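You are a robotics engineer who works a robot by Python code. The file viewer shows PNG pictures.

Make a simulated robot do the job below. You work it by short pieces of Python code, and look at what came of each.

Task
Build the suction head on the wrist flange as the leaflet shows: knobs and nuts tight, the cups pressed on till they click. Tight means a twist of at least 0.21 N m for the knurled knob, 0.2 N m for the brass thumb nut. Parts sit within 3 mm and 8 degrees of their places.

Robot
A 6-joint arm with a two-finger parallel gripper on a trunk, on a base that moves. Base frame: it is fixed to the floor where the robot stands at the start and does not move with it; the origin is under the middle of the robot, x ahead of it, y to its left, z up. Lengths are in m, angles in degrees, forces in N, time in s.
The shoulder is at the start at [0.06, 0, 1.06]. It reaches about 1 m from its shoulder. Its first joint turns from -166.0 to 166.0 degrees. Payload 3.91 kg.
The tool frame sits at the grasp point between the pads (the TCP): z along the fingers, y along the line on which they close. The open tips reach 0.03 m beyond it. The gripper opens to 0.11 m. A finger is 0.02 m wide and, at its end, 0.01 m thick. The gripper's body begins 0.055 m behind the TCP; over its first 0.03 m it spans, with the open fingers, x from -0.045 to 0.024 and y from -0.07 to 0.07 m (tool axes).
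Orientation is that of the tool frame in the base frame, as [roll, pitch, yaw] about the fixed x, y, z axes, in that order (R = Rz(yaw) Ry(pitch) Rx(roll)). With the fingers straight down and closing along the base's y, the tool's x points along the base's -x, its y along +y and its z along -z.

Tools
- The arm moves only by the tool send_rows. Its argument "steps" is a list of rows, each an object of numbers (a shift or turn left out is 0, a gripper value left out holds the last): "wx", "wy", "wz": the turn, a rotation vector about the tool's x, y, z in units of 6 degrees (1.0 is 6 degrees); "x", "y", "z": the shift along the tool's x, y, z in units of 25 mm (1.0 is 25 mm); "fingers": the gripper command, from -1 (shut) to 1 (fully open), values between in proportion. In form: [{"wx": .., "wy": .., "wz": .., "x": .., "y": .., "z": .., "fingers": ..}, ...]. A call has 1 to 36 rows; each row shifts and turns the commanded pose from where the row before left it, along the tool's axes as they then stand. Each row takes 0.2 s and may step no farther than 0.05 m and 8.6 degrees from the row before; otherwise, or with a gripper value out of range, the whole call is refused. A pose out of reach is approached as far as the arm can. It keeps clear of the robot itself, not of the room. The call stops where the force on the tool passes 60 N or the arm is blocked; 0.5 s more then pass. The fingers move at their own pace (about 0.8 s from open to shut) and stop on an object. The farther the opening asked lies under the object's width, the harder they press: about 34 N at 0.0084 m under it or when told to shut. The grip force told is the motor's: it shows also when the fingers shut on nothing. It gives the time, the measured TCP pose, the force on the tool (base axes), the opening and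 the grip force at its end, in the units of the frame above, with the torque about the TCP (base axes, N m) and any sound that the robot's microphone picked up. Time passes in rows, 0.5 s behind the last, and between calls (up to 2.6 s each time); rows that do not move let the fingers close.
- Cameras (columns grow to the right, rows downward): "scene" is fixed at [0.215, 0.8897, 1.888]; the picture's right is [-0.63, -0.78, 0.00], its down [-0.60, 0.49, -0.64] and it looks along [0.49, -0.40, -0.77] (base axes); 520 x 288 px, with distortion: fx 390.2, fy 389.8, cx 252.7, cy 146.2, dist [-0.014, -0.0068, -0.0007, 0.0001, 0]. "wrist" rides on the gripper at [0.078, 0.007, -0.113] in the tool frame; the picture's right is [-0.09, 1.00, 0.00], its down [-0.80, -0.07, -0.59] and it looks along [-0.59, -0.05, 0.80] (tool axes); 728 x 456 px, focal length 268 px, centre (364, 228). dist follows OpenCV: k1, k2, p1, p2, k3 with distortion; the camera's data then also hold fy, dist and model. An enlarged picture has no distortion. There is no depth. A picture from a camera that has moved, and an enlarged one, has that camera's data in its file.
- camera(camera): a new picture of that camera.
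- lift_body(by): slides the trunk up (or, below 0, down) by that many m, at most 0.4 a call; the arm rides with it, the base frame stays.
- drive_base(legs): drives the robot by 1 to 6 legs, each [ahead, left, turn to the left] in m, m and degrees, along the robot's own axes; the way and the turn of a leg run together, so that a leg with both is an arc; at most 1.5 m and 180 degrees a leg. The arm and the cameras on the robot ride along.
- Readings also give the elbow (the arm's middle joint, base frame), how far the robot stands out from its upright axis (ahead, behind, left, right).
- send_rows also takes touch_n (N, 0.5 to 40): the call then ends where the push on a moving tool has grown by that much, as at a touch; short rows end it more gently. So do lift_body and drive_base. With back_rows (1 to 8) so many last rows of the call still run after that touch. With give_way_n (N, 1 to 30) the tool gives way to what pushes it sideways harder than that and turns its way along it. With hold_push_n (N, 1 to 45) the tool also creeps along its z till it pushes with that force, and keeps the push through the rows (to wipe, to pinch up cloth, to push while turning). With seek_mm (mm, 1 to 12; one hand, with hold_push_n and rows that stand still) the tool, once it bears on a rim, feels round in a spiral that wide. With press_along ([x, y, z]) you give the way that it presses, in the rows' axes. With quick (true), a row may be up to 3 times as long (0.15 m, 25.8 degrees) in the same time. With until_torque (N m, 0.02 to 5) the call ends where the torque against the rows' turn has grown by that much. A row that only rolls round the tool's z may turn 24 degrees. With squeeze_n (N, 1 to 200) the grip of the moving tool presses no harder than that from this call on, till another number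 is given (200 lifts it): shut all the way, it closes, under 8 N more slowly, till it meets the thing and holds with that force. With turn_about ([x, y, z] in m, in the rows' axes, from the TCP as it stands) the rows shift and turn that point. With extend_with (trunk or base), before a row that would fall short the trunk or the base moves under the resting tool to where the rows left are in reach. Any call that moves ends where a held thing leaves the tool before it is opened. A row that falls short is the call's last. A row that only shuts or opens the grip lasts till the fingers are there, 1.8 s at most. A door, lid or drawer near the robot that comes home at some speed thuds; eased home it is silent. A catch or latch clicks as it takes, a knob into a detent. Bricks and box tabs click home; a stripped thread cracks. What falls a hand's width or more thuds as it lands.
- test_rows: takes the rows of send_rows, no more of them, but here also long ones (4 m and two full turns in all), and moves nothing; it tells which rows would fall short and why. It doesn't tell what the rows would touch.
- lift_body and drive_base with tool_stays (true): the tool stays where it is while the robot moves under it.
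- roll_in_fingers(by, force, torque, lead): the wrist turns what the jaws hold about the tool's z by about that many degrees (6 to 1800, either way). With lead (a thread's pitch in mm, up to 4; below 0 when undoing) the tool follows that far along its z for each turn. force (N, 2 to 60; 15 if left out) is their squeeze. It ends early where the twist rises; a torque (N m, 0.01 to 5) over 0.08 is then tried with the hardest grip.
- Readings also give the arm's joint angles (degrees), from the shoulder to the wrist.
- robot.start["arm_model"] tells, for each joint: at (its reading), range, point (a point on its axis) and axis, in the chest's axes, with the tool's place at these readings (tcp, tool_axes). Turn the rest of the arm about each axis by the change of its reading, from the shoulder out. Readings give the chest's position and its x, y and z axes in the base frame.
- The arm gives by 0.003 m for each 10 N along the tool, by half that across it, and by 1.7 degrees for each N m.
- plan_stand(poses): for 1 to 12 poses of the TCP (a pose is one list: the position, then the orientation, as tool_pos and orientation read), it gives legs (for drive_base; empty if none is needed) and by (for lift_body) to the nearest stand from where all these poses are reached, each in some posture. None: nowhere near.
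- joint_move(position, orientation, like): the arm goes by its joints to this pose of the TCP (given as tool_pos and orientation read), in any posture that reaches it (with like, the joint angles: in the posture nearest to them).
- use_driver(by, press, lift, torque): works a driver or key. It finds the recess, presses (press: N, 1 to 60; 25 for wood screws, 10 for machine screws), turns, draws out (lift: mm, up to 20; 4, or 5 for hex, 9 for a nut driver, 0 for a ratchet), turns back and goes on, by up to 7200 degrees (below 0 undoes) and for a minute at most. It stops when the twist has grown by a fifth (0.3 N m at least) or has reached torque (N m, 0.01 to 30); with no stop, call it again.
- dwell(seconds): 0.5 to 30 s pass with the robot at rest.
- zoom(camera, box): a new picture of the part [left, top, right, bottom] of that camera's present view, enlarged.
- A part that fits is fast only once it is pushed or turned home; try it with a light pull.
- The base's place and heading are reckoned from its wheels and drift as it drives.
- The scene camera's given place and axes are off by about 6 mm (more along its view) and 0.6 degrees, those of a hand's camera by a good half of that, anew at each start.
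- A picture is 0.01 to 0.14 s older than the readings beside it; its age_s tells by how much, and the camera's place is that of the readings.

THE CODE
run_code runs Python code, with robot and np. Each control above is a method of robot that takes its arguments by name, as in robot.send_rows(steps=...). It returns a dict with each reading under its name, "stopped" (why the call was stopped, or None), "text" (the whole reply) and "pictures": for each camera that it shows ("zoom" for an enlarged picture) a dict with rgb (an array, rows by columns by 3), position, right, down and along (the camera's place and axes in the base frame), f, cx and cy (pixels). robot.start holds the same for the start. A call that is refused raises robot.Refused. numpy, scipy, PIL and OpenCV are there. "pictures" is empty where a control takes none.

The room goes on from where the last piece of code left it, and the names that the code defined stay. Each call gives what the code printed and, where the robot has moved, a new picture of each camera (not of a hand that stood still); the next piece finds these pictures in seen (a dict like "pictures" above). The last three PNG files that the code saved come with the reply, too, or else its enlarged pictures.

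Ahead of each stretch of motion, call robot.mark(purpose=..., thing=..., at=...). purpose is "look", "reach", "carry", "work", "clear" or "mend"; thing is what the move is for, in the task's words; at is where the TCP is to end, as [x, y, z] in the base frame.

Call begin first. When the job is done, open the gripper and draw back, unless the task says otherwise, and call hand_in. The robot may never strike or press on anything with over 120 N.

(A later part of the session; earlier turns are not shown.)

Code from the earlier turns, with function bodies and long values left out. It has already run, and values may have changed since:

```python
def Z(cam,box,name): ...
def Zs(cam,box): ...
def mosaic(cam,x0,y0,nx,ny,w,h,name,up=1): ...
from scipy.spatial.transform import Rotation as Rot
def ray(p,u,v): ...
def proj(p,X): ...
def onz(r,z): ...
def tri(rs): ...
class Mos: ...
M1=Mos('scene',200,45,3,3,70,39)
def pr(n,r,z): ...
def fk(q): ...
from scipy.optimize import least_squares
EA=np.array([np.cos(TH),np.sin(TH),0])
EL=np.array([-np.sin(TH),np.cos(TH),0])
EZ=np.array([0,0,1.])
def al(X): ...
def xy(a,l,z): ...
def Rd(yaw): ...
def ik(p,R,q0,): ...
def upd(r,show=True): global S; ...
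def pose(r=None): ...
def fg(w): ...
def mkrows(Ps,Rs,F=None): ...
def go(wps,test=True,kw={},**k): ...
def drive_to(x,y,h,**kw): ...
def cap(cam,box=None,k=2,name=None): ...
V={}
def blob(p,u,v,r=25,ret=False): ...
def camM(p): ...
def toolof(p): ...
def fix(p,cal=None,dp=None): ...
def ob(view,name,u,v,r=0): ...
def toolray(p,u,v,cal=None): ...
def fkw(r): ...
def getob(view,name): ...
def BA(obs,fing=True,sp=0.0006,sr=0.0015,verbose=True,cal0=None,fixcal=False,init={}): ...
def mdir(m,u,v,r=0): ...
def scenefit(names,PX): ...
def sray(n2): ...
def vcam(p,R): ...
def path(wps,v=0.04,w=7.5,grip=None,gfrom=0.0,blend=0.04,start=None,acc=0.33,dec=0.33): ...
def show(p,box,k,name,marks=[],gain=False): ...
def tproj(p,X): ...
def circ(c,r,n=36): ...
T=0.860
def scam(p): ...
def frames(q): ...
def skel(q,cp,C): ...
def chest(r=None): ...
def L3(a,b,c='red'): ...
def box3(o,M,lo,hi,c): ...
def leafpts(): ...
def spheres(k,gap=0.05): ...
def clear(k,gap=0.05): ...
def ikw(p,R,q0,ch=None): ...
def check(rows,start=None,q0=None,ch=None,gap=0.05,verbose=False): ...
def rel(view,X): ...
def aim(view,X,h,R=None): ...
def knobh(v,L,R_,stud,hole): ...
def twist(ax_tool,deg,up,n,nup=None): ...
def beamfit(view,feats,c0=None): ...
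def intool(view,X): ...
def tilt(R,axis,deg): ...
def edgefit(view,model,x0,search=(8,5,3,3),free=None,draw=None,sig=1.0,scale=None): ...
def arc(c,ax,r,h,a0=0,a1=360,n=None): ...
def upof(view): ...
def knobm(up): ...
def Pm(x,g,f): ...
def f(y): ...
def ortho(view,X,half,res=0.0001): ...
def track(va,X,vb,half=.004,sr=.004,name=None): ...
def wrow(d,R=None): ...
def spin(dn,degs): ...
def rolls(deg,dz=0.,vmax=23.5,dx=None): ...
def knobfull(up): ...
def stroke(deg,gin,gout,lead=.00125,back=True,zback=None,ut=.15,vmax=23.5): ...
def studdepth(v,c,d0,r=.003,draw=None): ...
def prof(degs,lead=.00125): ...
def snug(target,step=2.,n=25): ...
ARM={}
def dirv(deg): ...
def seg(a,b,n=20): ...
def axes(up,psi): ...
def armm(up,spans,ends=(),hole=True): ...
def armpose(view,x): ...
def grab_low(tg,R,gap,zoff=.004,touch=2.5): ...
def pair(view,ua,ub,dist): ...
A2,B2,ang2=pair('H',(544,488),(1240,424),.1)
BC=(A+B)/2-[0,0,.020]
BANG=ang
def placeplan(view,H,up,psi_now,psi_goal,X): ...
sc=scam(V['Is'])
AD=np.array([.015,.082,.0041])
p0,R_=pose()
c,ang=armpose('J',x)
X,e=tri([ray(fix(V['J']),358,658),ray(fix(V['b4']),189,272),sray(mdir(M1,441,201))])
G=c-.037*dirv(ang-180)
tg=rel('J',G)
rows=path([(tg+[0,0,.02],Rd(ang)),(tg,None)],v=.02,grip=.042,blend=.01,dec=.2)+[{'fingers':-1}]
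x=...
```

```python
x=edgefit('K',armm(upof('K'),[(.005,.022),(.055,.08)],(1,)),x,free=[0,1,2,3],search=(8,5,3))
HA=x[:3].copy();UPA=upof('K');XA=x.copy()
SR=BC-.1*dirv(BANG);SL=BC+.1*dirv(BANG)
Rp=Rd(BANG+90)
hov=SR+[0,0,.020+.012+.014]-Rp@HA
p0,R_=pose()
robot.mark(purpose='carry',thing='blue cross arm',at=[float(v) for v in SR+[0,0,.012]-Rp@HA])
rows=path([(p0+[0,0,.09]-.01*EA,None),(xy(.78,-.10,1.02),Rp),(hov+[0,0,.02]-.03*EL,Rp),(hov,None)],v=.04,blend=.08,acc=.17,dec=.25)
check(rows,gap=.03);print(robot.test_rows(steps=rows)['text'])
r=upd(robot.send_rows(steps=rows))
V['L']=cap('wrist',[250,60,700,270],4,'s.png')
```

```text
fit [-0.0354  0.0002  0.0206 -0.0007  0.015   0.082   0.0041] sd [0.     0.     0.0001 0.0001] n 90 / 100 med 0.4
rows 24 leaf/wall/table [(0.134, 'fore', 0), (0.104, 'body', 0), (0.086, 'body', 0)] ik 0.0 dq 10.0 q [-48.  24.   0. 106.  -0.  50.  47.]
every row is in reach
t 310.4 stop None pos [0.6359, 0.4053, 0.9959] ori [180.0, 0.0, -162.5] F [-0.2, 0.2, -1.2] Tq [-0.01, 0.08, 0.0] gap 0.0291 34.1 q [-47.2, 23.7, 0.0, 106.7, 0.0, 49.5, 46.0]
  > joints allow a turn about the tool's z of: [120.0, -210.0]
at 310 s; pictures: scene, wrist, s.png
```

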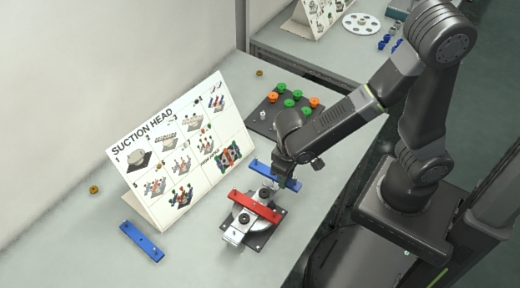

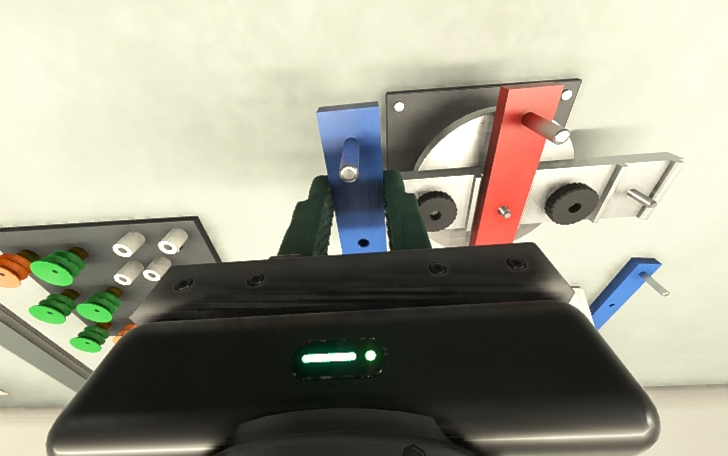

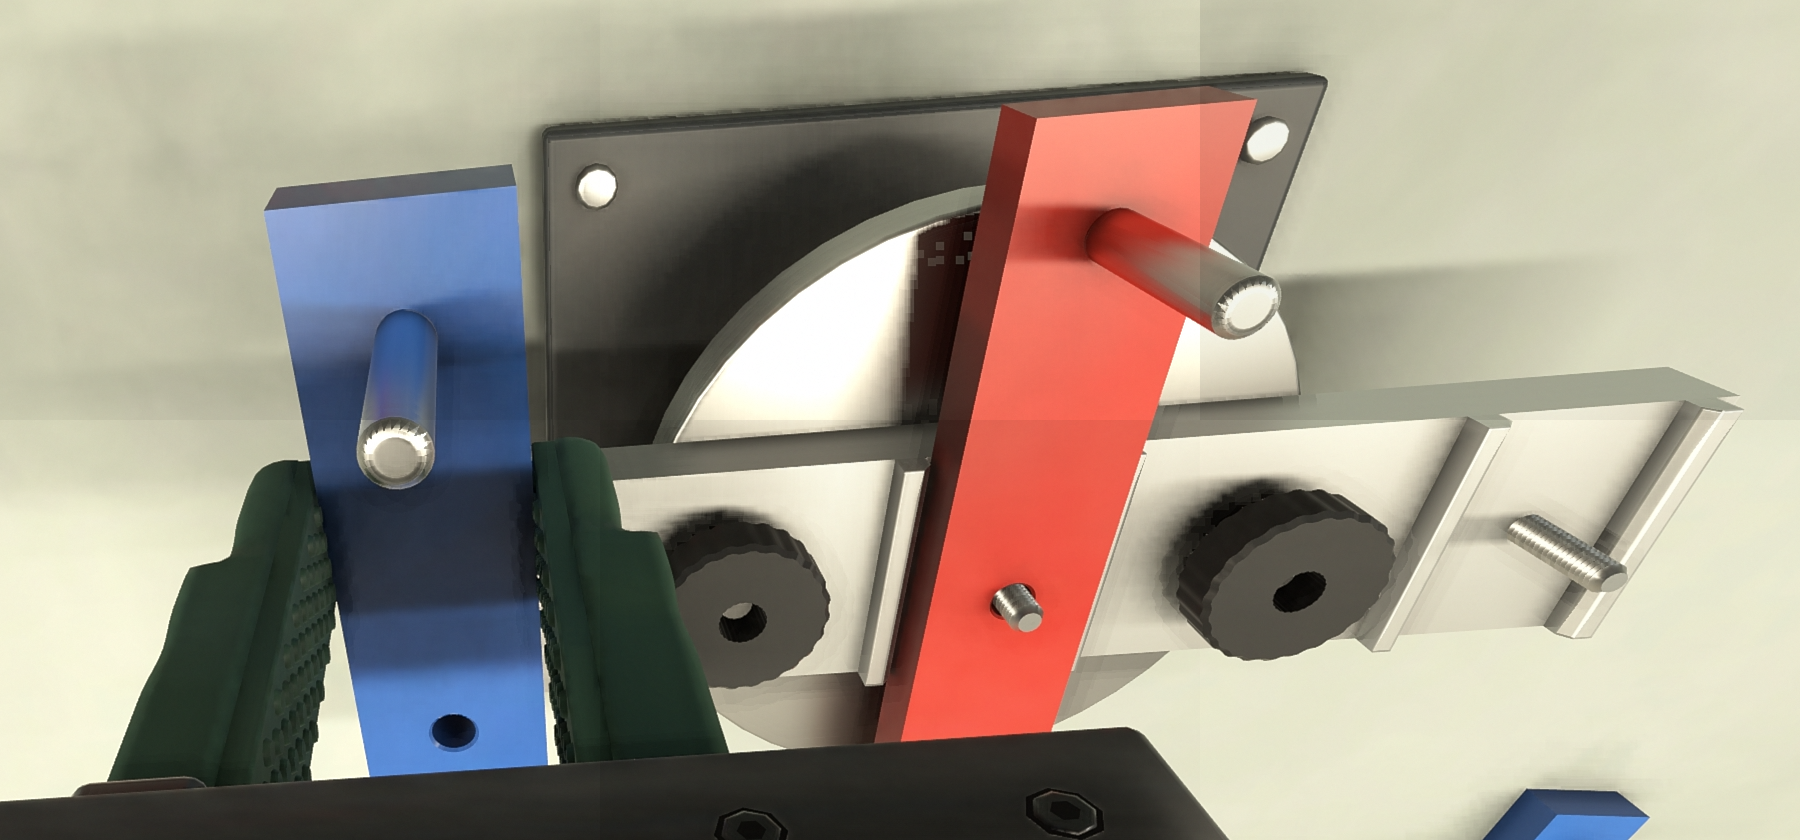

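```python
A,B,ang=pair('H',(195.5,540),(1625,384),.2);Cb=(A+B)/2-[0,0,.02];ub=dirv(ang);wb=dirv(ang-90)
def tobeam(X): d=X-Cb;return np.array([d@ub,d@wb,d[2]])
LM={'sR':np.array([-.1,0,.02]),'sC':np.array([0,0,.02]),'sL':np.array([.1,0,.02]),'kR':tobeam(A2),'kL':tobeam(B2),'cRn':np.array([-.125,-.024,0]),'cLn':np.array([.125,-.024,0]),'cRf':np.array([-.125,.024,0]),'cLf':np.array([.125,.024,0])}
print(LM['kR'],LM['kL'])
def locate(view,feats,st=.003):
    p=fix(V[view])
    def W(x,L):
        R=Rot.from_rotvec([x[4],x[5],0]).as_matrix();return x[:3]+R@(L[0]*dirv(np.degrees(x[3]))+L[1]*dirv(np.degrees(x[3])-90)+L[2]*EZ)
    g=lambda n:LM[n] if isinstance(n,str) else np.array(n)
    s=least_squares(lambda x:np.concatenate([(proj(p,W(x,g(n)))-uv)/p['f']*1000 for n,uv in feats]+[x[4:]/st]),np.r_[BC,np.radians(BANG),0,0],x_scale=.001)
    print('beam',al(s.x[:3]),np.degrees(s.x[3:]).round(2),'res',s.fun.round(1))
    return (lambda L:W(s.x,g(L))),np.degrees(s.x[3])
Wf,ang=locate('L',[('sC',(1029,621)),('sL',(1614,582)),('kR',(742,622)),('kL',(1299,592)),('cLn',(1739,396))])
x=edgefit('L',armm(UPA,[(.005,.022),(.055,.08)],(1,)),XA,free=[0,1,2,3],search=(8,5,3))
tp,tR=toolof(V['L']);print('hole',al(tp+tR@x[:3]),armpose('L',x)[1]%360,'stud',al(Wf('sR')),'tilt',al(tR@UPA))
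p=fix(V['L']);print('red pin top',[ (h,al(onz(ray(p,1248,307),Wf((0,0,h))[2])-Wf((0,-.065,h)))) for h in (.042,.044,.046)])
```

```text
[-0.0497 -0.0007  0.0149] [0.0502 0.001  0.0149]
beam [0.764  0.3062 0.93  ] [107.22  -0.07  -0.12] res [-0.1  0.6 -0.7  0.4  0.4 -0.3 -0.4 -0.6  0.8 -0.2 -0.4 -0.7]
fit [-0.0354  0.0002  0.0205 -0.0007  0.015   0.082   0.0041] sd [0.     0.     0.0001 0.0001] n 84 / 100 med 0.46
hole [0.7612 0.2033 0.9751] 197.97304650654806 stud [0.7645 0.2062 0.9502] tilt [-0.0027  0.0019  1.    ]
red pin top [(0.042, array([0.002 , 0.0033, 0.0001])), (0.044, array([0.0013, 0.0019, 0.0001])), (0.046, array([0.0005, 0.0005, 0.0001]))]
at 310 s; pictures: none, as the robot has not moved
```

```python
def seat_arm(va,vb,x,up,psi_now,psi_goal,X,ref,box,touch=7):
    tg,Rg=placeplan(va,x[:3],up,psi_now,psi_goal,X)
    go([(tg+[0,0,.023],Rg)],v=.006,acc=.6,dec=.6,test=False)
    V[vb]=cap('wrist',box,4)
    d=track(va,ref,vb,half=.006);tp,tR=toolof(V[vb]);err=X+d-(tp+tR@x[:3]);print('to go',al(err))
    if np.linalg.norm(err[:2])>.004: raise RuntimeError('check')
    rows=[wrow([err[0],err[1],-.001])]+[wrow([0,0,-.002])]*3+[wrow([0,0,-.0035])]*3+[wrow([0,0,-.002])]*7
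    r=upd(robot.send_rows(steps=rows,touch_n=touch));print('goal z',tg[2])
seat_arm('L','M',x,UPA,armpose('L',x)[1],ang+90,Wf((-.1,0,.012)),Wf('kL'),[250,60,700,270])
V['N']=cap('wrist',[250,60,728,290],4,'s.png')
V['Ns']=cap('scene',[240,160,300,215],12,'s2.png')
```

```text
t 311.3 stop None pos [0.6382, 0.4121, 0.9867] ori [-179.8, -0.3, -163.3] F [0.6, 0.6, -1.2] Tq [-0.05, 0.05, 0.0] gap 0.0291 34.3 q [-47.0, 25.6, 0.0, 106.2, 0.1, 48.3, 46.5]
  > joints allow a turn about the tool's z of: [120.0, -220.0]
track shift a,l (mm) [2.2 1.7] score 0.9
to go [-0.0005  0.0013 -0.0241]
t 312.9 stop stopped in row 6: the force on the tool changed by as much as was asked; the commanded pose now lies on the row's line, as far along as the tool got pos [0.6366, 0.4118, 0.982] ori [-179.7, -0.4, -163.5] F [-0.8, -3.0, -2.3] Tq [-0.12, 0.06, -0.06] gap 0.0291 33.8 q [-47.3, 26.3, 0.0, 106.4, 0.1, 47.7, 47.0]
  > joints allow a turn about the tool's z of: [120.0, -220.0]
  > stopped in row 6: the force on the tool changed by as much as was asked; the commanded pose now lies on the row's line, as far along as the tool got
goal z 0.9631376530658748
at 313 s; pictures: scene, wrist, s.png, s2.png
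```

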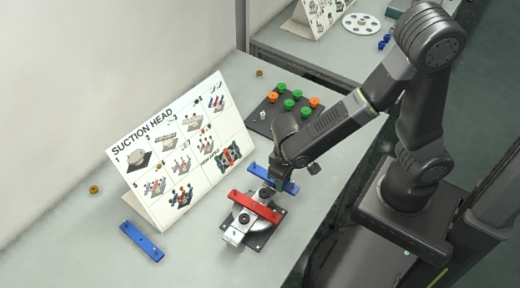

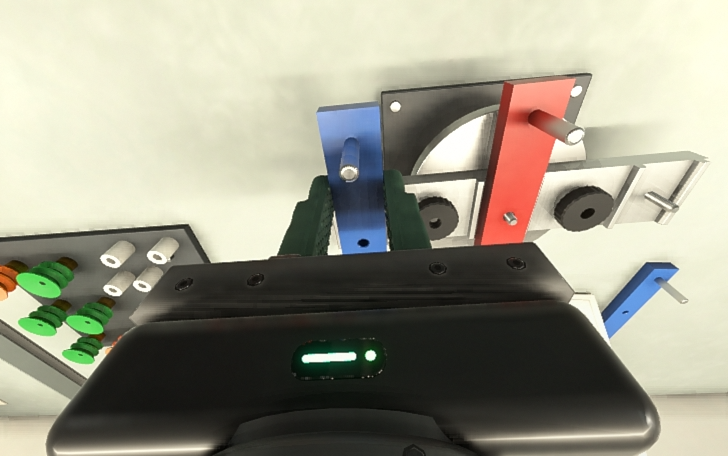

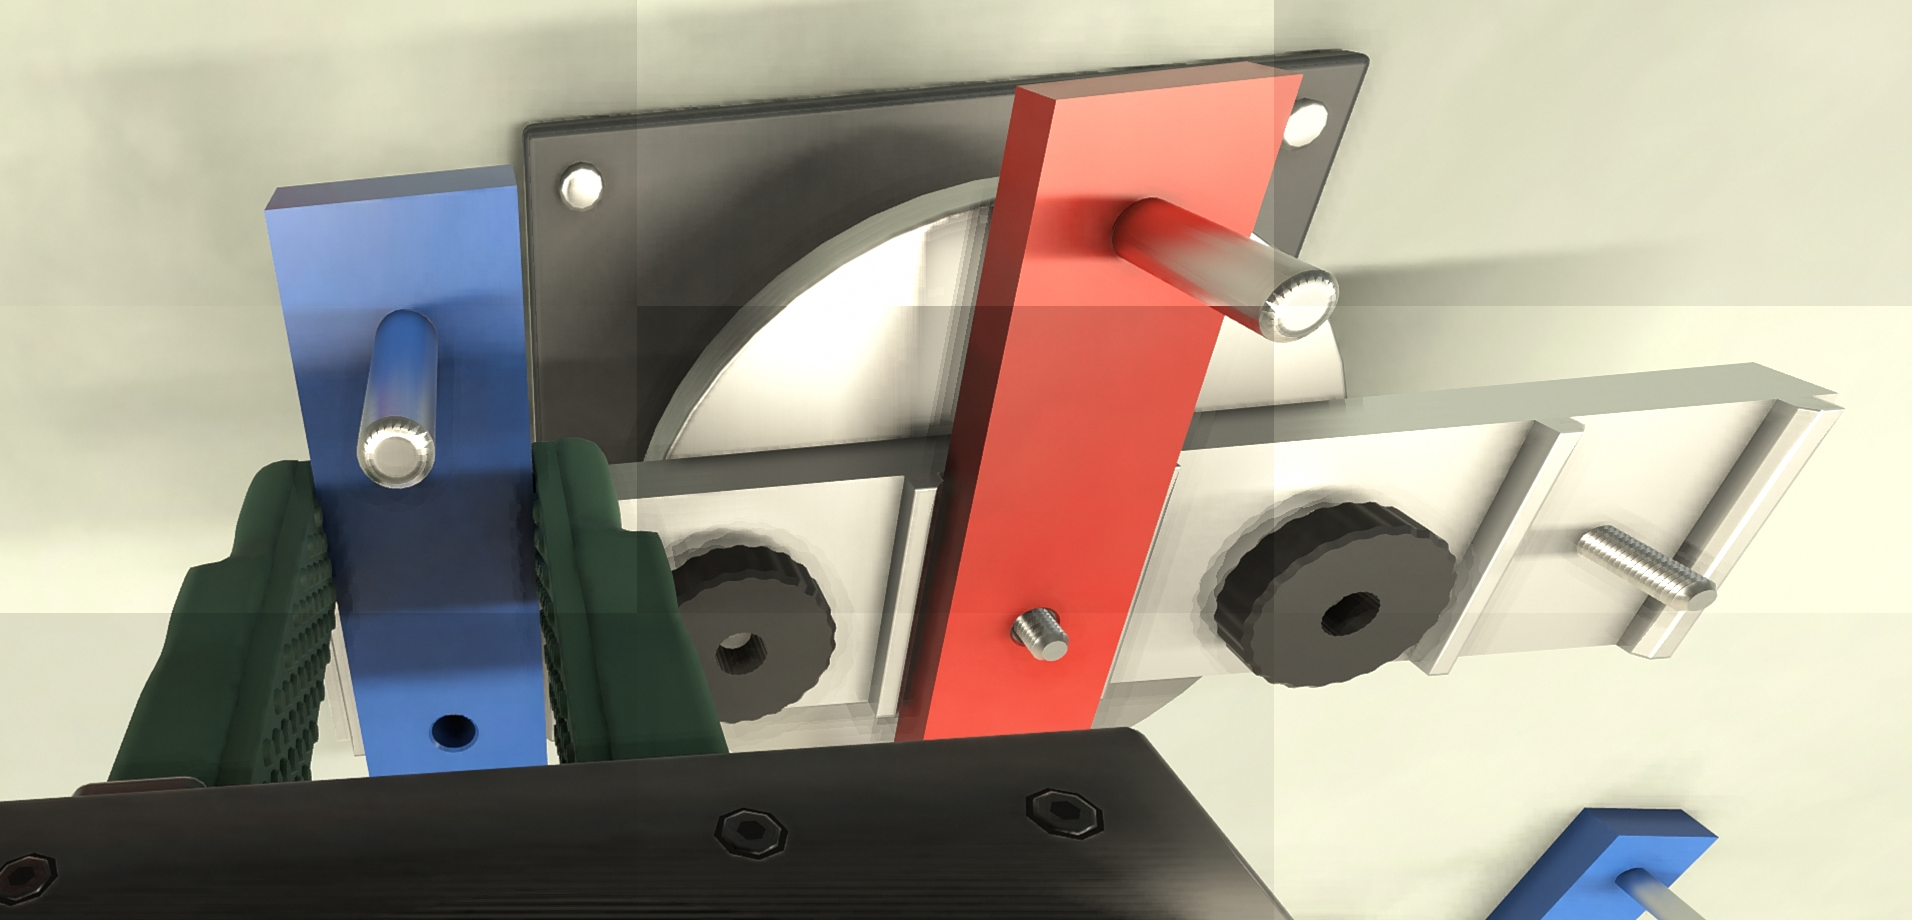

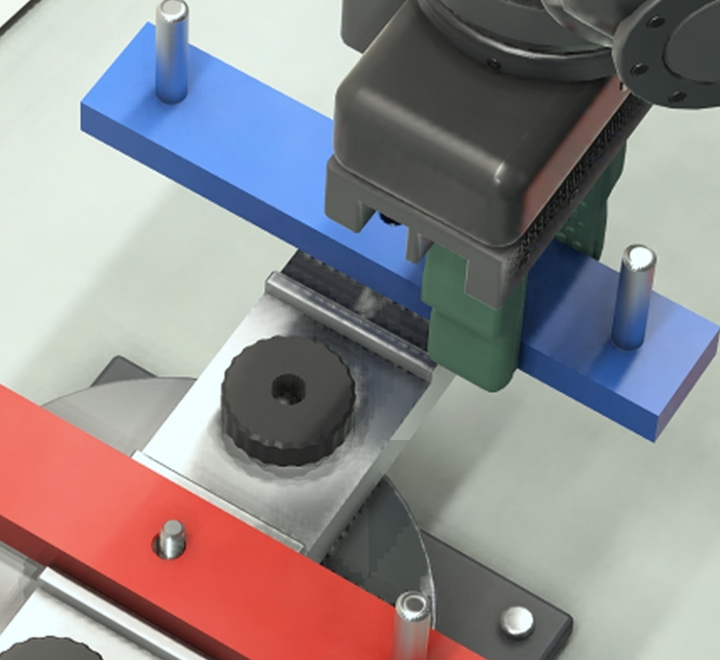

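```python
Wf,ang=locate('N',[('sC',(1056,649)),('sL',(1704,600)),('kR',(741,654)),('kL',(1351,614)),('cLn',(1838,394))])
x=edgefit('N',armm(UPA,[(.005,.022),(.055,.08)],(1,)),XA,free=[0,1,2,3],search=(8,5,3))
tp,tR=toolof(V['N']);err=Wf((-.1,0,.012))-(tp+tR@x[:3]);print('to go',al(err),armpose('N',x)[1]%360,ang+90,'tilt',al(tR@UPA))
```

```text
beam [0.7638 0.3059 0.9313] [107.19  -0.14  -0.21] res [-0.9  1.3 -1.3  0.5  0.8 -0.8  0.3 -0.4  1.1 -0.6 -0.8 -1.2]
fit [-0.0353  0.0002  0.0204 -0.0006  0.015   0.082   0.0041] sd [0.0001 0.0001 0.0001 0.0001] n 88 / 100 med 0.5
to go [-0.0005 -0.0011 -0.0171] 196.9264114657388 197.18500687673344 tilt [0.0052 0.006  1.    ]
at 313 s; pictures: none, as the robot has not moved
```

```python
tg,Rg=placeplan('N',x[:3],UPA,armpose('N',x)[1],ang+90,Wf((-.1,0,.012))-.0003*EL)
rows=path([(tg+[0,0,.017],Rg)],v=.006,acc=1,dec=1)
rows+=[wrow([0,0,-.002],Rg)]*1+[wrow([0,0,-.0035],Rg)]*3+[wrow([0,0,-.002],Rg)]*6
r=upd(robot.send_rows(steps=rows,touch_n=8));print('goal z',tg[2])
V['N']=cap('wrist',[250,60,728,290],4,'s.png')
```

```text
t 315.6 stop stopped in row 11: the force on the tool changed by as much as was asked; the commanded pose now lies on the row's line, as far along as the tool got pos [0.6367, 0.4113, 0.9647] ori [179.6, 0.1, -163.3] F [-0.1, -3.2, -1.1] Tq [-0.07, 0.02, -0.01] gap 0.0291 34.0 q [-47.3, 28.0, 0.0, 107.8, 0.3, 43.8, 46.5]
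  > joints allow a turn about the tool's z of: [120.0, -220.0]
  > stopped in row 11: the force on the tool changed by as much as was asked; the commanded pose now lies on the row's line, as far along as the tool got
goal z 0.9647412975146523
at 316 s; pictures: scene, wrist, s.png
```

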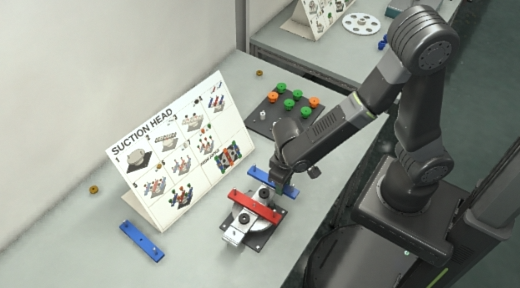

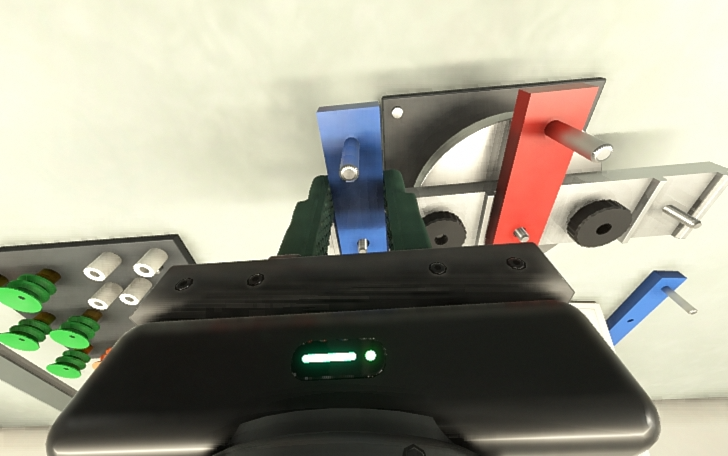

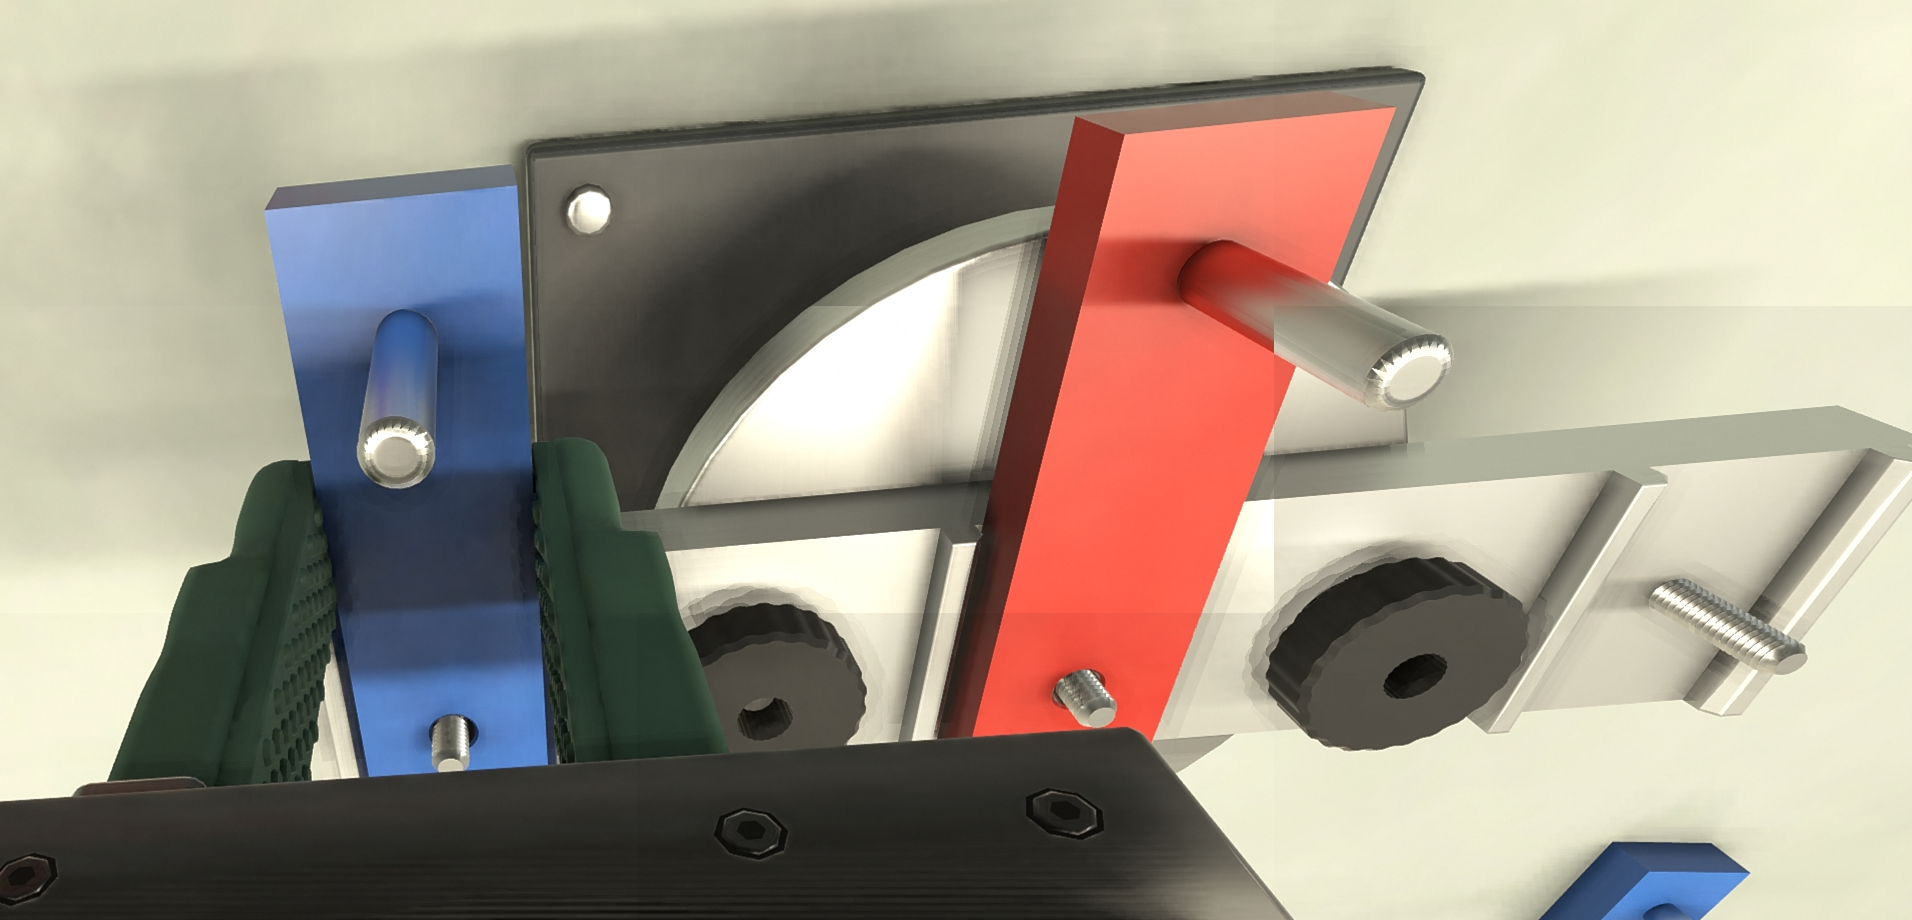

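```python
c,ang=ARM['blueL'];G=c-.038*dirv(9.9);G[2]=.89
p0,R_=pose()
rows=[{'fingers':fg(.042)}]+path([(p0+[0,0,.085],None),(xy(.84,.53,1.04),Rd(189.9)),(G+[0,0,.06],None)],v=.04,blend=.07,grip=.048,gfrom=.3)
(pe,Re),q=check(rows);print(robot.test_rows(steps=rows)['text'])
r2=path([(G,None)],start=(pe,Re),v=.02);check(r2,start=(pe,Re),q0=q,gap=.042,verbose=True);print(robot.test_rows(steps=rows+r2)['text'])
```

```text
rows 18 leaf/wall/table [(0.04, 'finger', 17), (0.281, 'wrist', 17), (0.14, 'body', 17)] ik 0.0 dq 8.7 q [-52.  78.   0.  11.   0.  91.  59.]
every row is in reach
0 [0.9528 0.5469 0.9459] [-52.  78.   0.  11.   0.  90.  59.] [(0.04, 'finger'), (0.281, 'wrist'), (0.136, 'body')] 0.0
1 [0.9528 0.5469 0.9359] [-52.  78.   0.  12.   0.  89.  59.] [(0.036, 'finger'), (0.281, 'wrist'), (0.126, 'body')] 0.0
2 [0.9528 0.5469 0.92  ] [-52.  79.   0.  13.   0.  88.  59.] [(0.03, 'finger'), (0.281, 'wrist'), (0.11, 'body')] 0.0
3 [0.9528 0.5469 0.9041] [-52.  80.   0.  14.   0.  86.  59.] [(0.025, 'finger'), (0.281, 'wrist'), (0.094, 'body')] 0.0
4 [0.9528 0.5469 0.8941] [-52.  81.   0.  14.   0.  85.  59.] [(0.023, 'finger'), (0.281, 'wrist'), (0.084, 'body')] 0.0
5 [0.9528 0.5469 0.89  ] [-52.  81.   0.  14.   0.  85.  59.] [(0.021, 'finger'), (0.281, 'wrist'), (0.08, 'body')] 0.0
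rows 6 leaf/wall/table [(0.021, 'finger', 5), (0.281, 'wrist', 0), (0.08, 'body', 5)] ik 0.0 dq 1.7 q [-52.  81.   0.  14.   0.  85.  59.]
every row is in reach
at 316 s; pictures: scene, wrist
```

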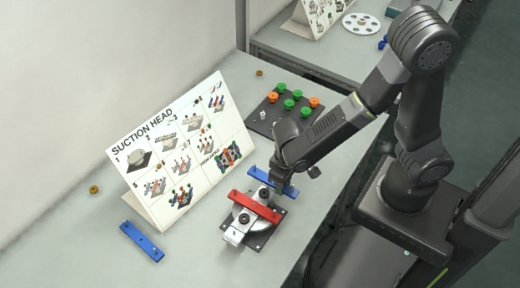

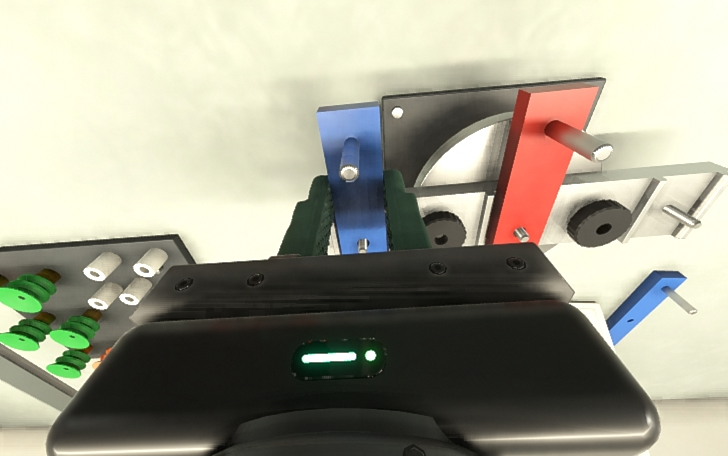

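```python
robot.mark(purpose='clear',thing='blue cross arm',at=[float(v) for v in p0+[0,0,.08]])
upd(robot.send_rows(steps=rows[:1]),False)
robot.mark(purpose='reach',thing='blue cross arm',at=[float(v) for v in G])
r=upd(robot.send_rows(steps=rows[1:]))
V['O']=cap('wrist',[200,0,470,270],5,'s.png')
```

```text
t 320.8 stop None pos [0.7504, 0.8028, 0.9494] ori [-179.8, -0.1, -169.7] F [-1.0, 0.6, 0.5] Tq [0.0, -0.01, -0.03] gap 0.0482 0.1 q [-52.6, 78.0, 0.0, 10.7, 0.0, 91.4, 58.7]
  > joints allow a turn about the tool's z of: [110.0, -230.0]
at 321 s; pictures: scene, wrist, s.png
```

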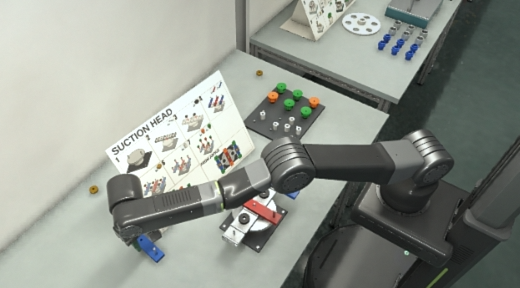

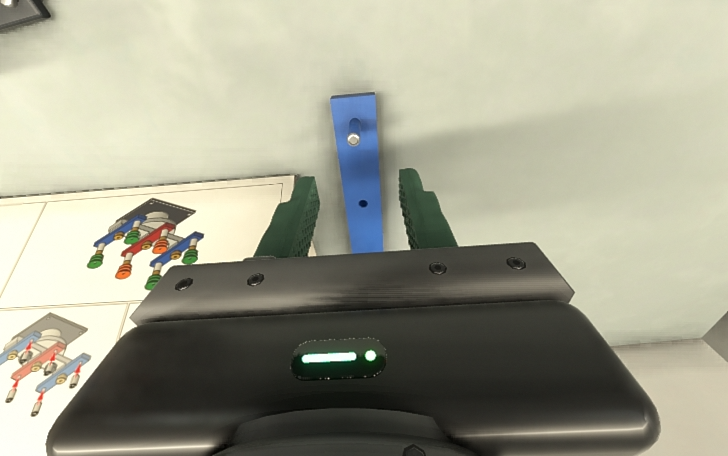

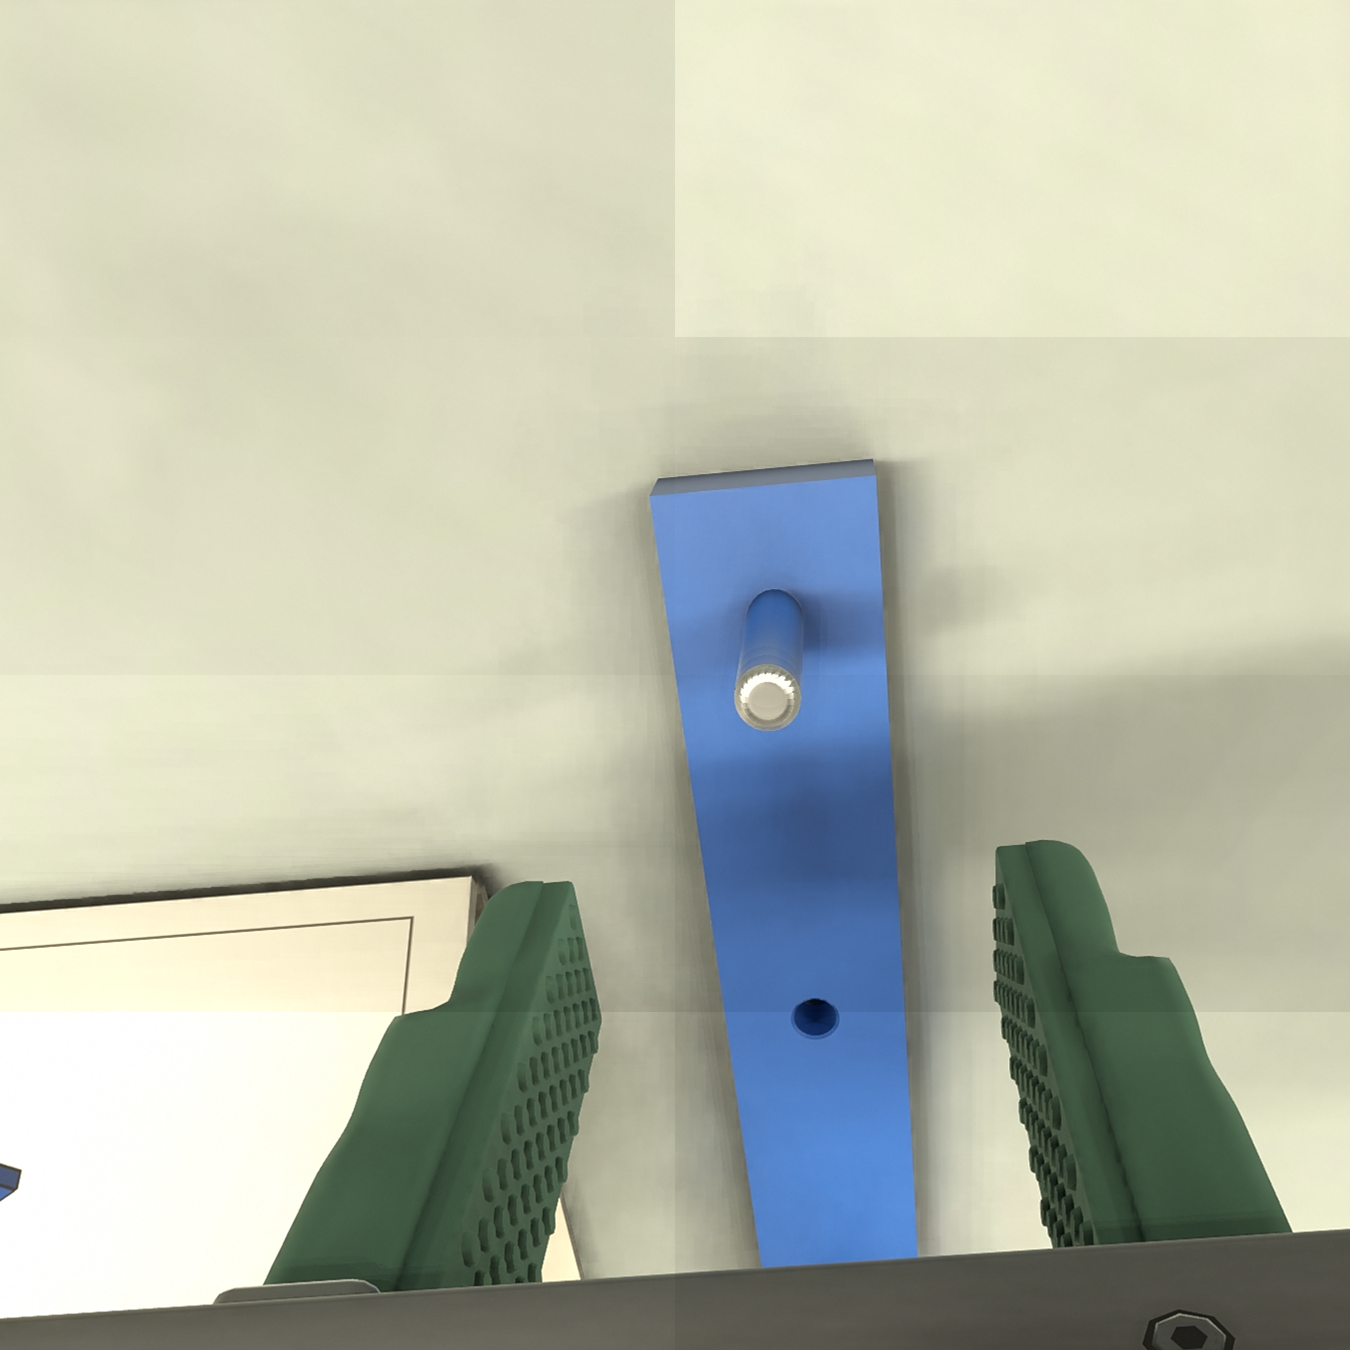

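```python
c=intool('O',onz(ray(fix(V['O']),815,1018),T+.011))
x=edgefit('O',armm(upof('O'),[(-.04,.08)],(1,)),[*c,0,*AD],free=[0,1,2,3])
c,ang=armpose('O',x);print(al(c),ang,al(toolof(V['O'])[0]),'leaf corner',al(onz(ray(fix(V['O']),474,877),T+.002)))
G=c-.039*dirv(ang-180);G[2]=c[2]+.0195
tg=rel('O',G)
rows=path([(tg+[0,0,.02],Rd(ang)),(tg,None)],v=.02,grip=.041,blend=.01,dec=.2)+[{'fingers':-1}]
check(rows,gap=.041);t=robot.test_rows(steps=rows)['text'];print(t);assert 'every row' in t
r=upd(robot.send_rows(steps=rows))
V['P']=cap('wrist',[270,0,450,260],5,'s.png')
x=edgefit('P',armm(upof('P'),[(.005,.022),(.055,.08)],(1,)),[-.039,0,.0195,0,*AD],free=[0,1,2,3],search=(25,12,6,3),draw='s2.png')
```

```text
fit [-0.0409 -0.0007  0.0787  0.0004  0.015   0.082   0.0041] sd [0.     0.     0.0001 0.    ] n 168 / 176 med 0.34
[0.9908 0.544  0.8715] -169.8875168156055 [0.9504 0.5496 0.9502] leaf corner [0.9588 0.4936 0.862 ]
rows 8 leaf/wall/table [(0.024, 'finger', 5), (0.281, 'wrist', 2), (0.08, 'body', 6)] ik 0.0 dq 1.8 q [-52.  81.   0.  14.   0.  85.  59.]
every row is in reach
t 323.1 stop None pos [0.7516, 0.8006, 0.8899] ori [180.0, 0.1, -170.2] F [-0.2, 1.9, 2.6] Tq [0.04, 0.09, -0.01] gap 0.0294 34.1 q [-52.5, 80.4, 0.0, 15.0, -0.1, 84.4, 59.0]
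  > joints allow a turn about the tool's z of: [110.0, -230.0]
fit [-0.0396  0.0004  0.0202 -0.0011  0.015   0.082   0.0041] sd [0.     0.     0.0001 0.0001] n 92 / 100 med 0.44
at 323 s; pictures: scene, wrist, s.png, s2.png
```

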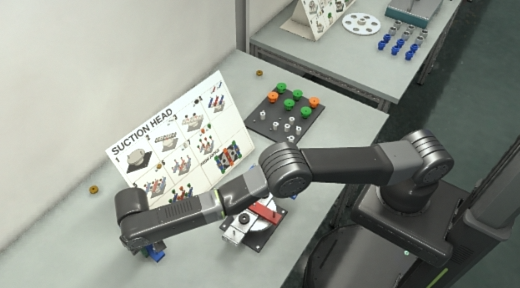

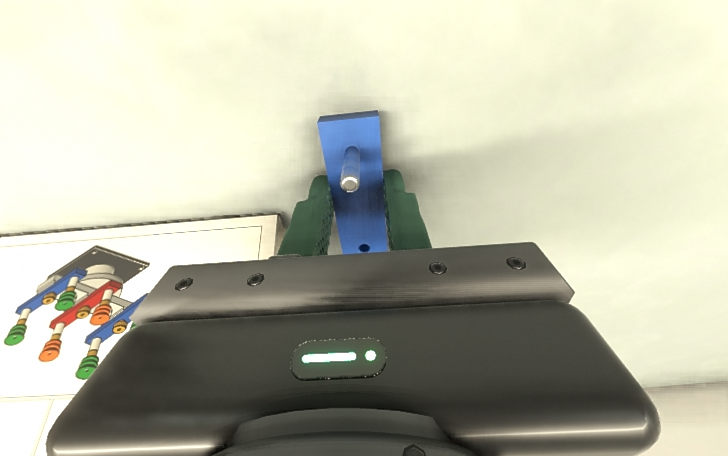

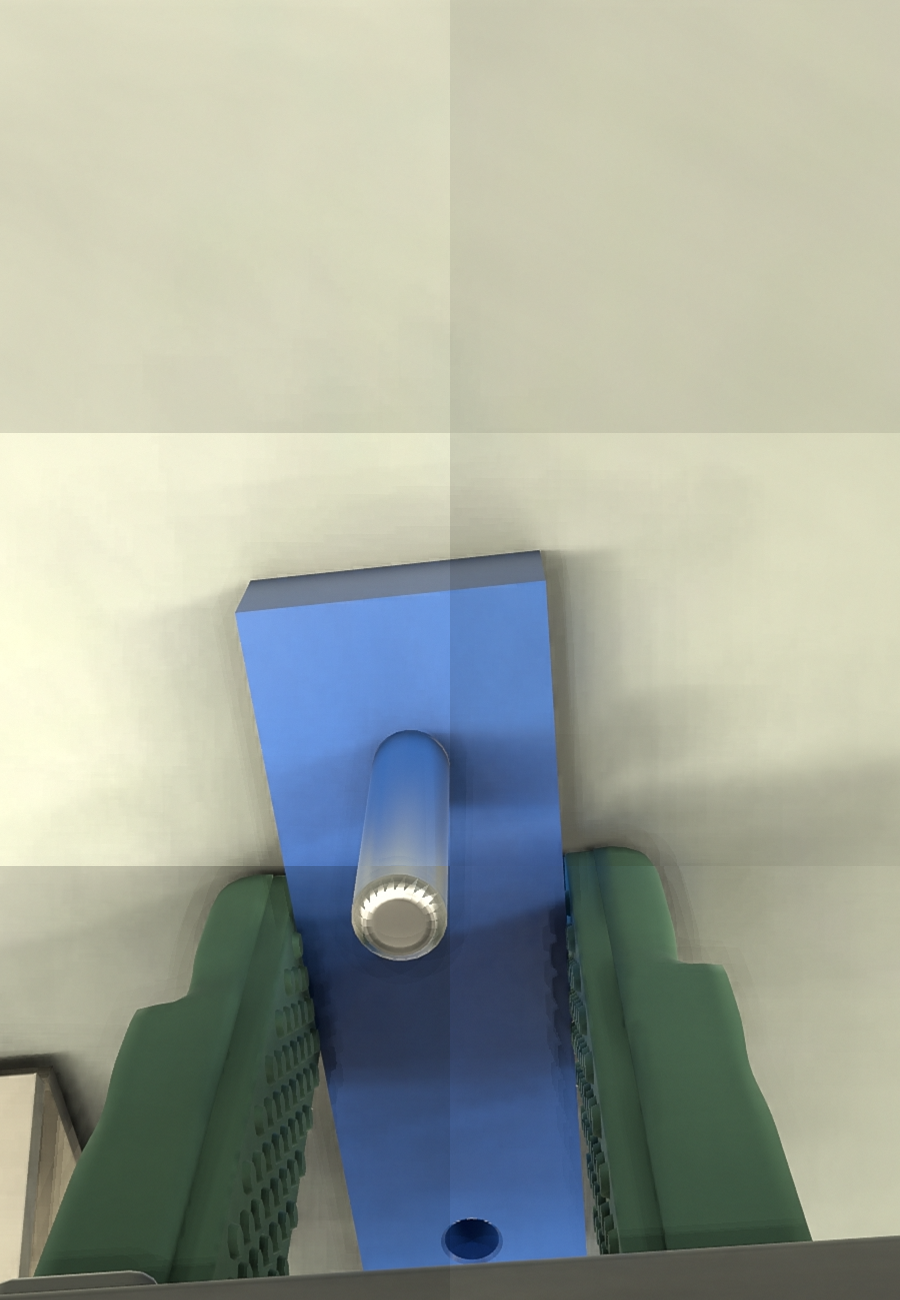

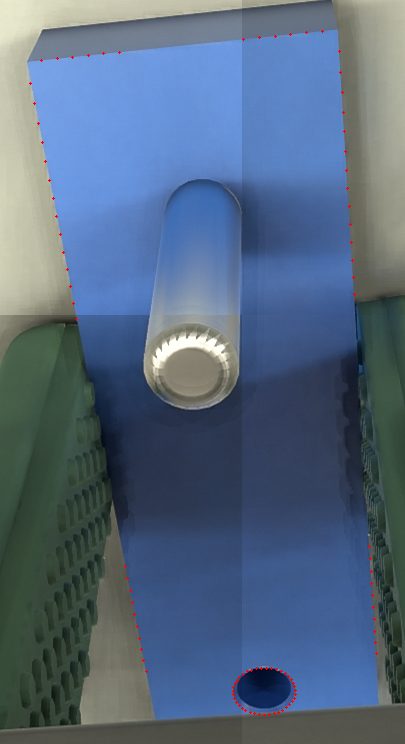

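```python
HA=x[:3].copy();UPA=upof('P');XA=x.copy()
Rp=Rd(BANG+90-.6)
hov=SL+[0,0,.020+.012+.006]-Rp@HA
p0,R_=pose()
robot.mark(purpose='carry',thing='blue cross arm',at=[float(v) for v in SL+[0,0,.012]-Rp@HA])
rows=path([(p0+[0,0,.06]-.01*EA,None),(xy(.79,.55,1.0),None),(hov+[0,0,.018]+.02*EL,Rp),(hov,None)],v=.035,blend=.06,acc=.17,dec=.25)
check(rows,gap=.03);t=robot.test_rows(steps=rows)['text'];print(t);assert 'every row' in t
r=upd(robot.send_rows(steps=rows))
V['Q']=cap('wrist',[0,60,450,290],4,'s.png')
```

```text
rows 16 leaf/wall/table [(0.029, 'finger', 0), (0.283, 'wrist', 0), (0.084, 'body', 0)] ik 0.0 dq 7.4 q [-63.  39.   0.  82.   0.  59.  63.]
every row is in reach
t 327.5 stop None pos [0.5758, 0.6008, 0.9903] ori [179.9, 0.2, -163.4] F [1.1, 0.0, -2.3] Tq [-0.03, 0.08, 0.01] gap 0.0294 34.0 q [-62.7, 39.4, 0.0, 81.8, -0.2, 58.7, 62.5]
  > joints allow a turn about the tool's z of: [110.0, -230.0]
at 327 s; pictures: scene, wrist, s.png
```

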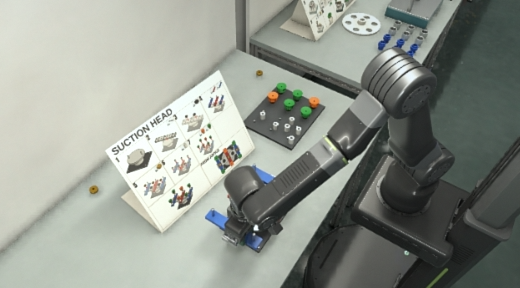

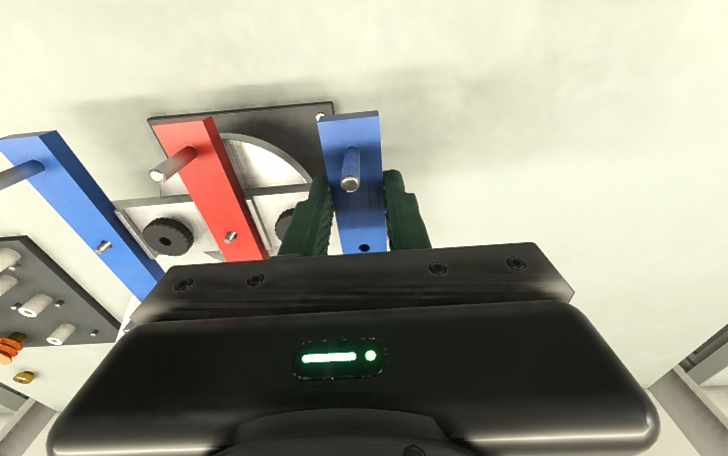

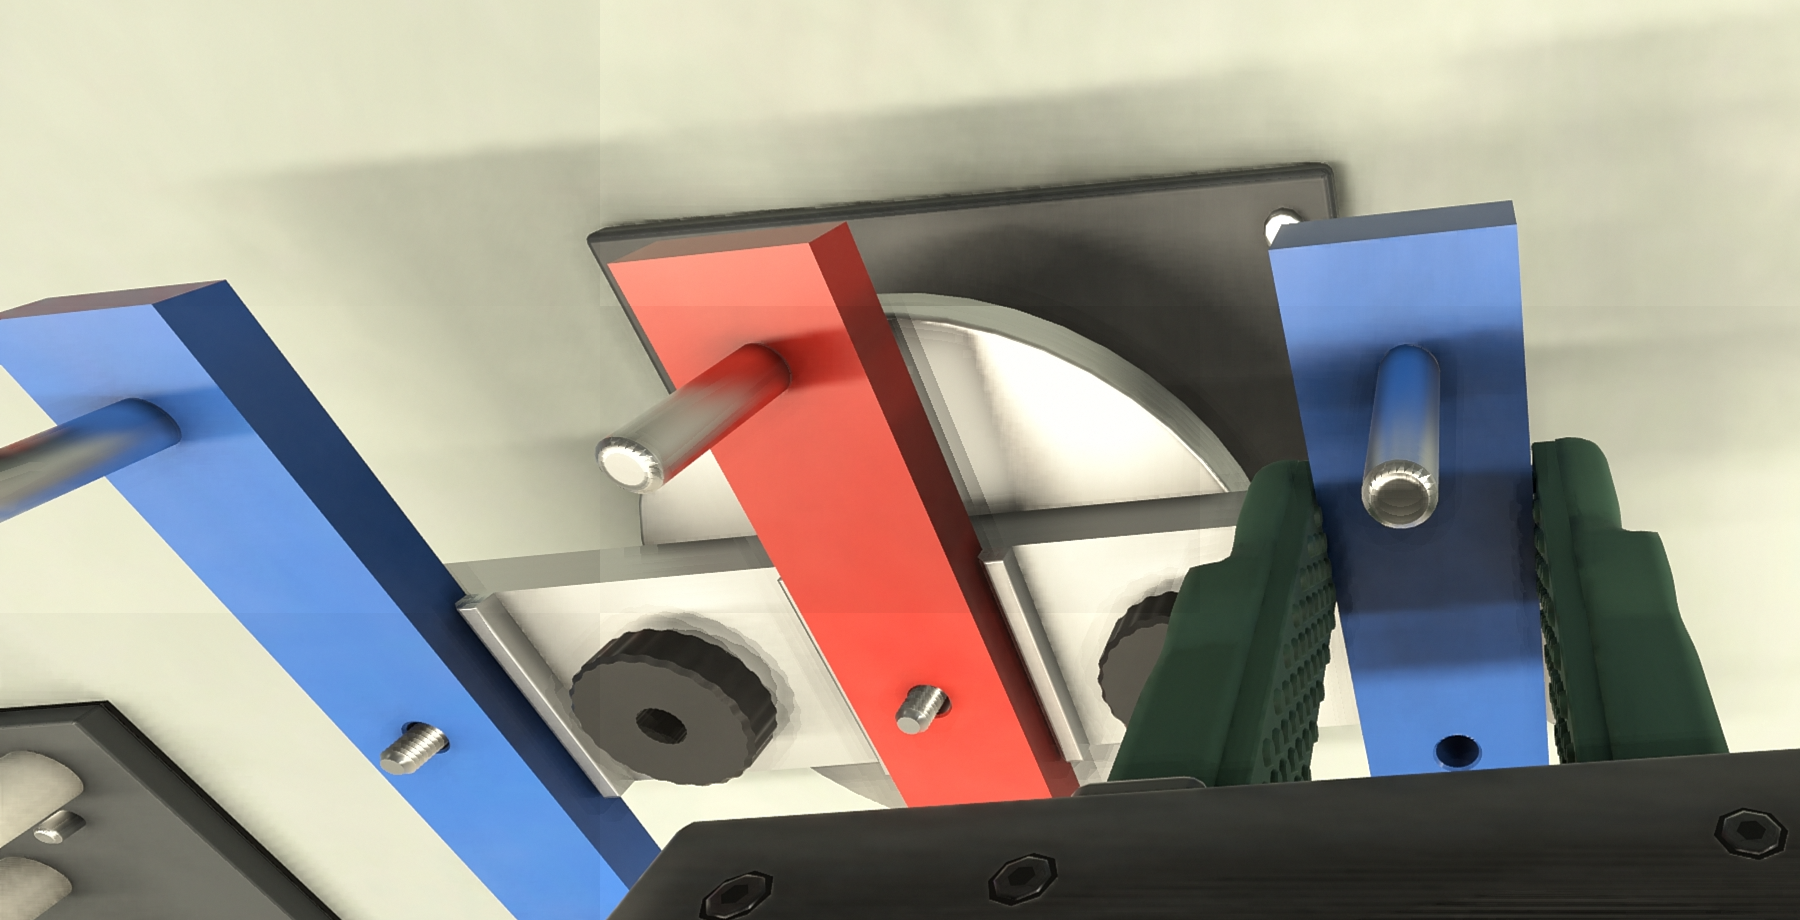

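```python
def learn(view,Wf,name,uv,h):
    p=fix(V[view]);s=least_squares(lambda y:proj(p,Wf((y[0],y[1],h)))-uv,[0,0],x_scale=.001);LM[name]=np.r_[s.x,h];print(name,LM[name])
WL_,_=locate('L',[('sC',(1029,621)),('sL',(1614,582)),('kR',(742,622)),('kL',(1299,592)),('cLn',(1739,396))])
learn('L',WL_,'rNR',(1037,119),.012);learn('L',WL_,'rNL',(1257,99),.012);learn('L',WL_,'rNRb',(1001,105),0.);learn('L',WL_,'rpN',(1248,307),.047)
Wf,ang=locate('Q',[('sC',(907,723)),('sR',(391,765)),('kR',(661,725)),('rNR',(607,264)),('rNL',(809,243)),('rpN',(626,465))])
x=edgefit('Q',armm(UPA,[(.005,.022),(.055,.08)],(1,)),XA,free=[0,1,2,3],search=(8,5,3))
tp,tR=toolof(V['Q']);err=Wf((.1,0,.012))-(tp+tR@x[:3]);print('to go',al(err),armpose('Q',x)[1]%360,ang+90,'tilt',al(tR@UPA))
Wf2,ang2=locate('Q',[('sC',(907,723)),('sR',(391,765)),('kR',(661,725))],st=.001);print(al(Wf2((.1,0,.012))-(tp+tR@x[:3])))
```

```text
beam [0.764  0.3062 0.93  ] [107.22  -0.07  -0.12] res [-0.1  0.6 -0.7  0.4  0.4 -0.3 -0.4 -0.6  0.8 -0.2 -0.4 -0.7]
rNR [-0.0143 -0.0811  0.012 ]
rNL [ 0.0157 -0.0812  0.012 ]
rNRb [-0.0144 -0.081   0.    ]
rpN [-0.0001 -0.0648  0.047 ]
beam [0.7635 0.3053 0.9302] [107.03  -0.69  -0.07] res [ 1.3 -1.2 -0.6  0.4  0.7 -1.5  3.3  0.9  1.5  0.2 -5.2  0.6 -4.  -0.4]
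fit [-0.0396  0.0004  0.0202 -0.0011  0.015   0.082   0.0041] sd [0.     0.     0.0001 0.0001] n 89 / 100 med 0.42
to go [-0.001  -0.0012 -0.0283] 197.22054469544236 197.03244654875203 tilt [-0.0004  0.0006  1.    ]
beam [0.7627 0.3063 0.9318] [107.33  -0.    -0.  ] res [-0.   0.4  0.   0.4 -0.  -0.8 -0.  -0. ]
[-0.0024 -0.0003 -0.0254]
at 327 s; pictures: none, as the robot has not moved
```

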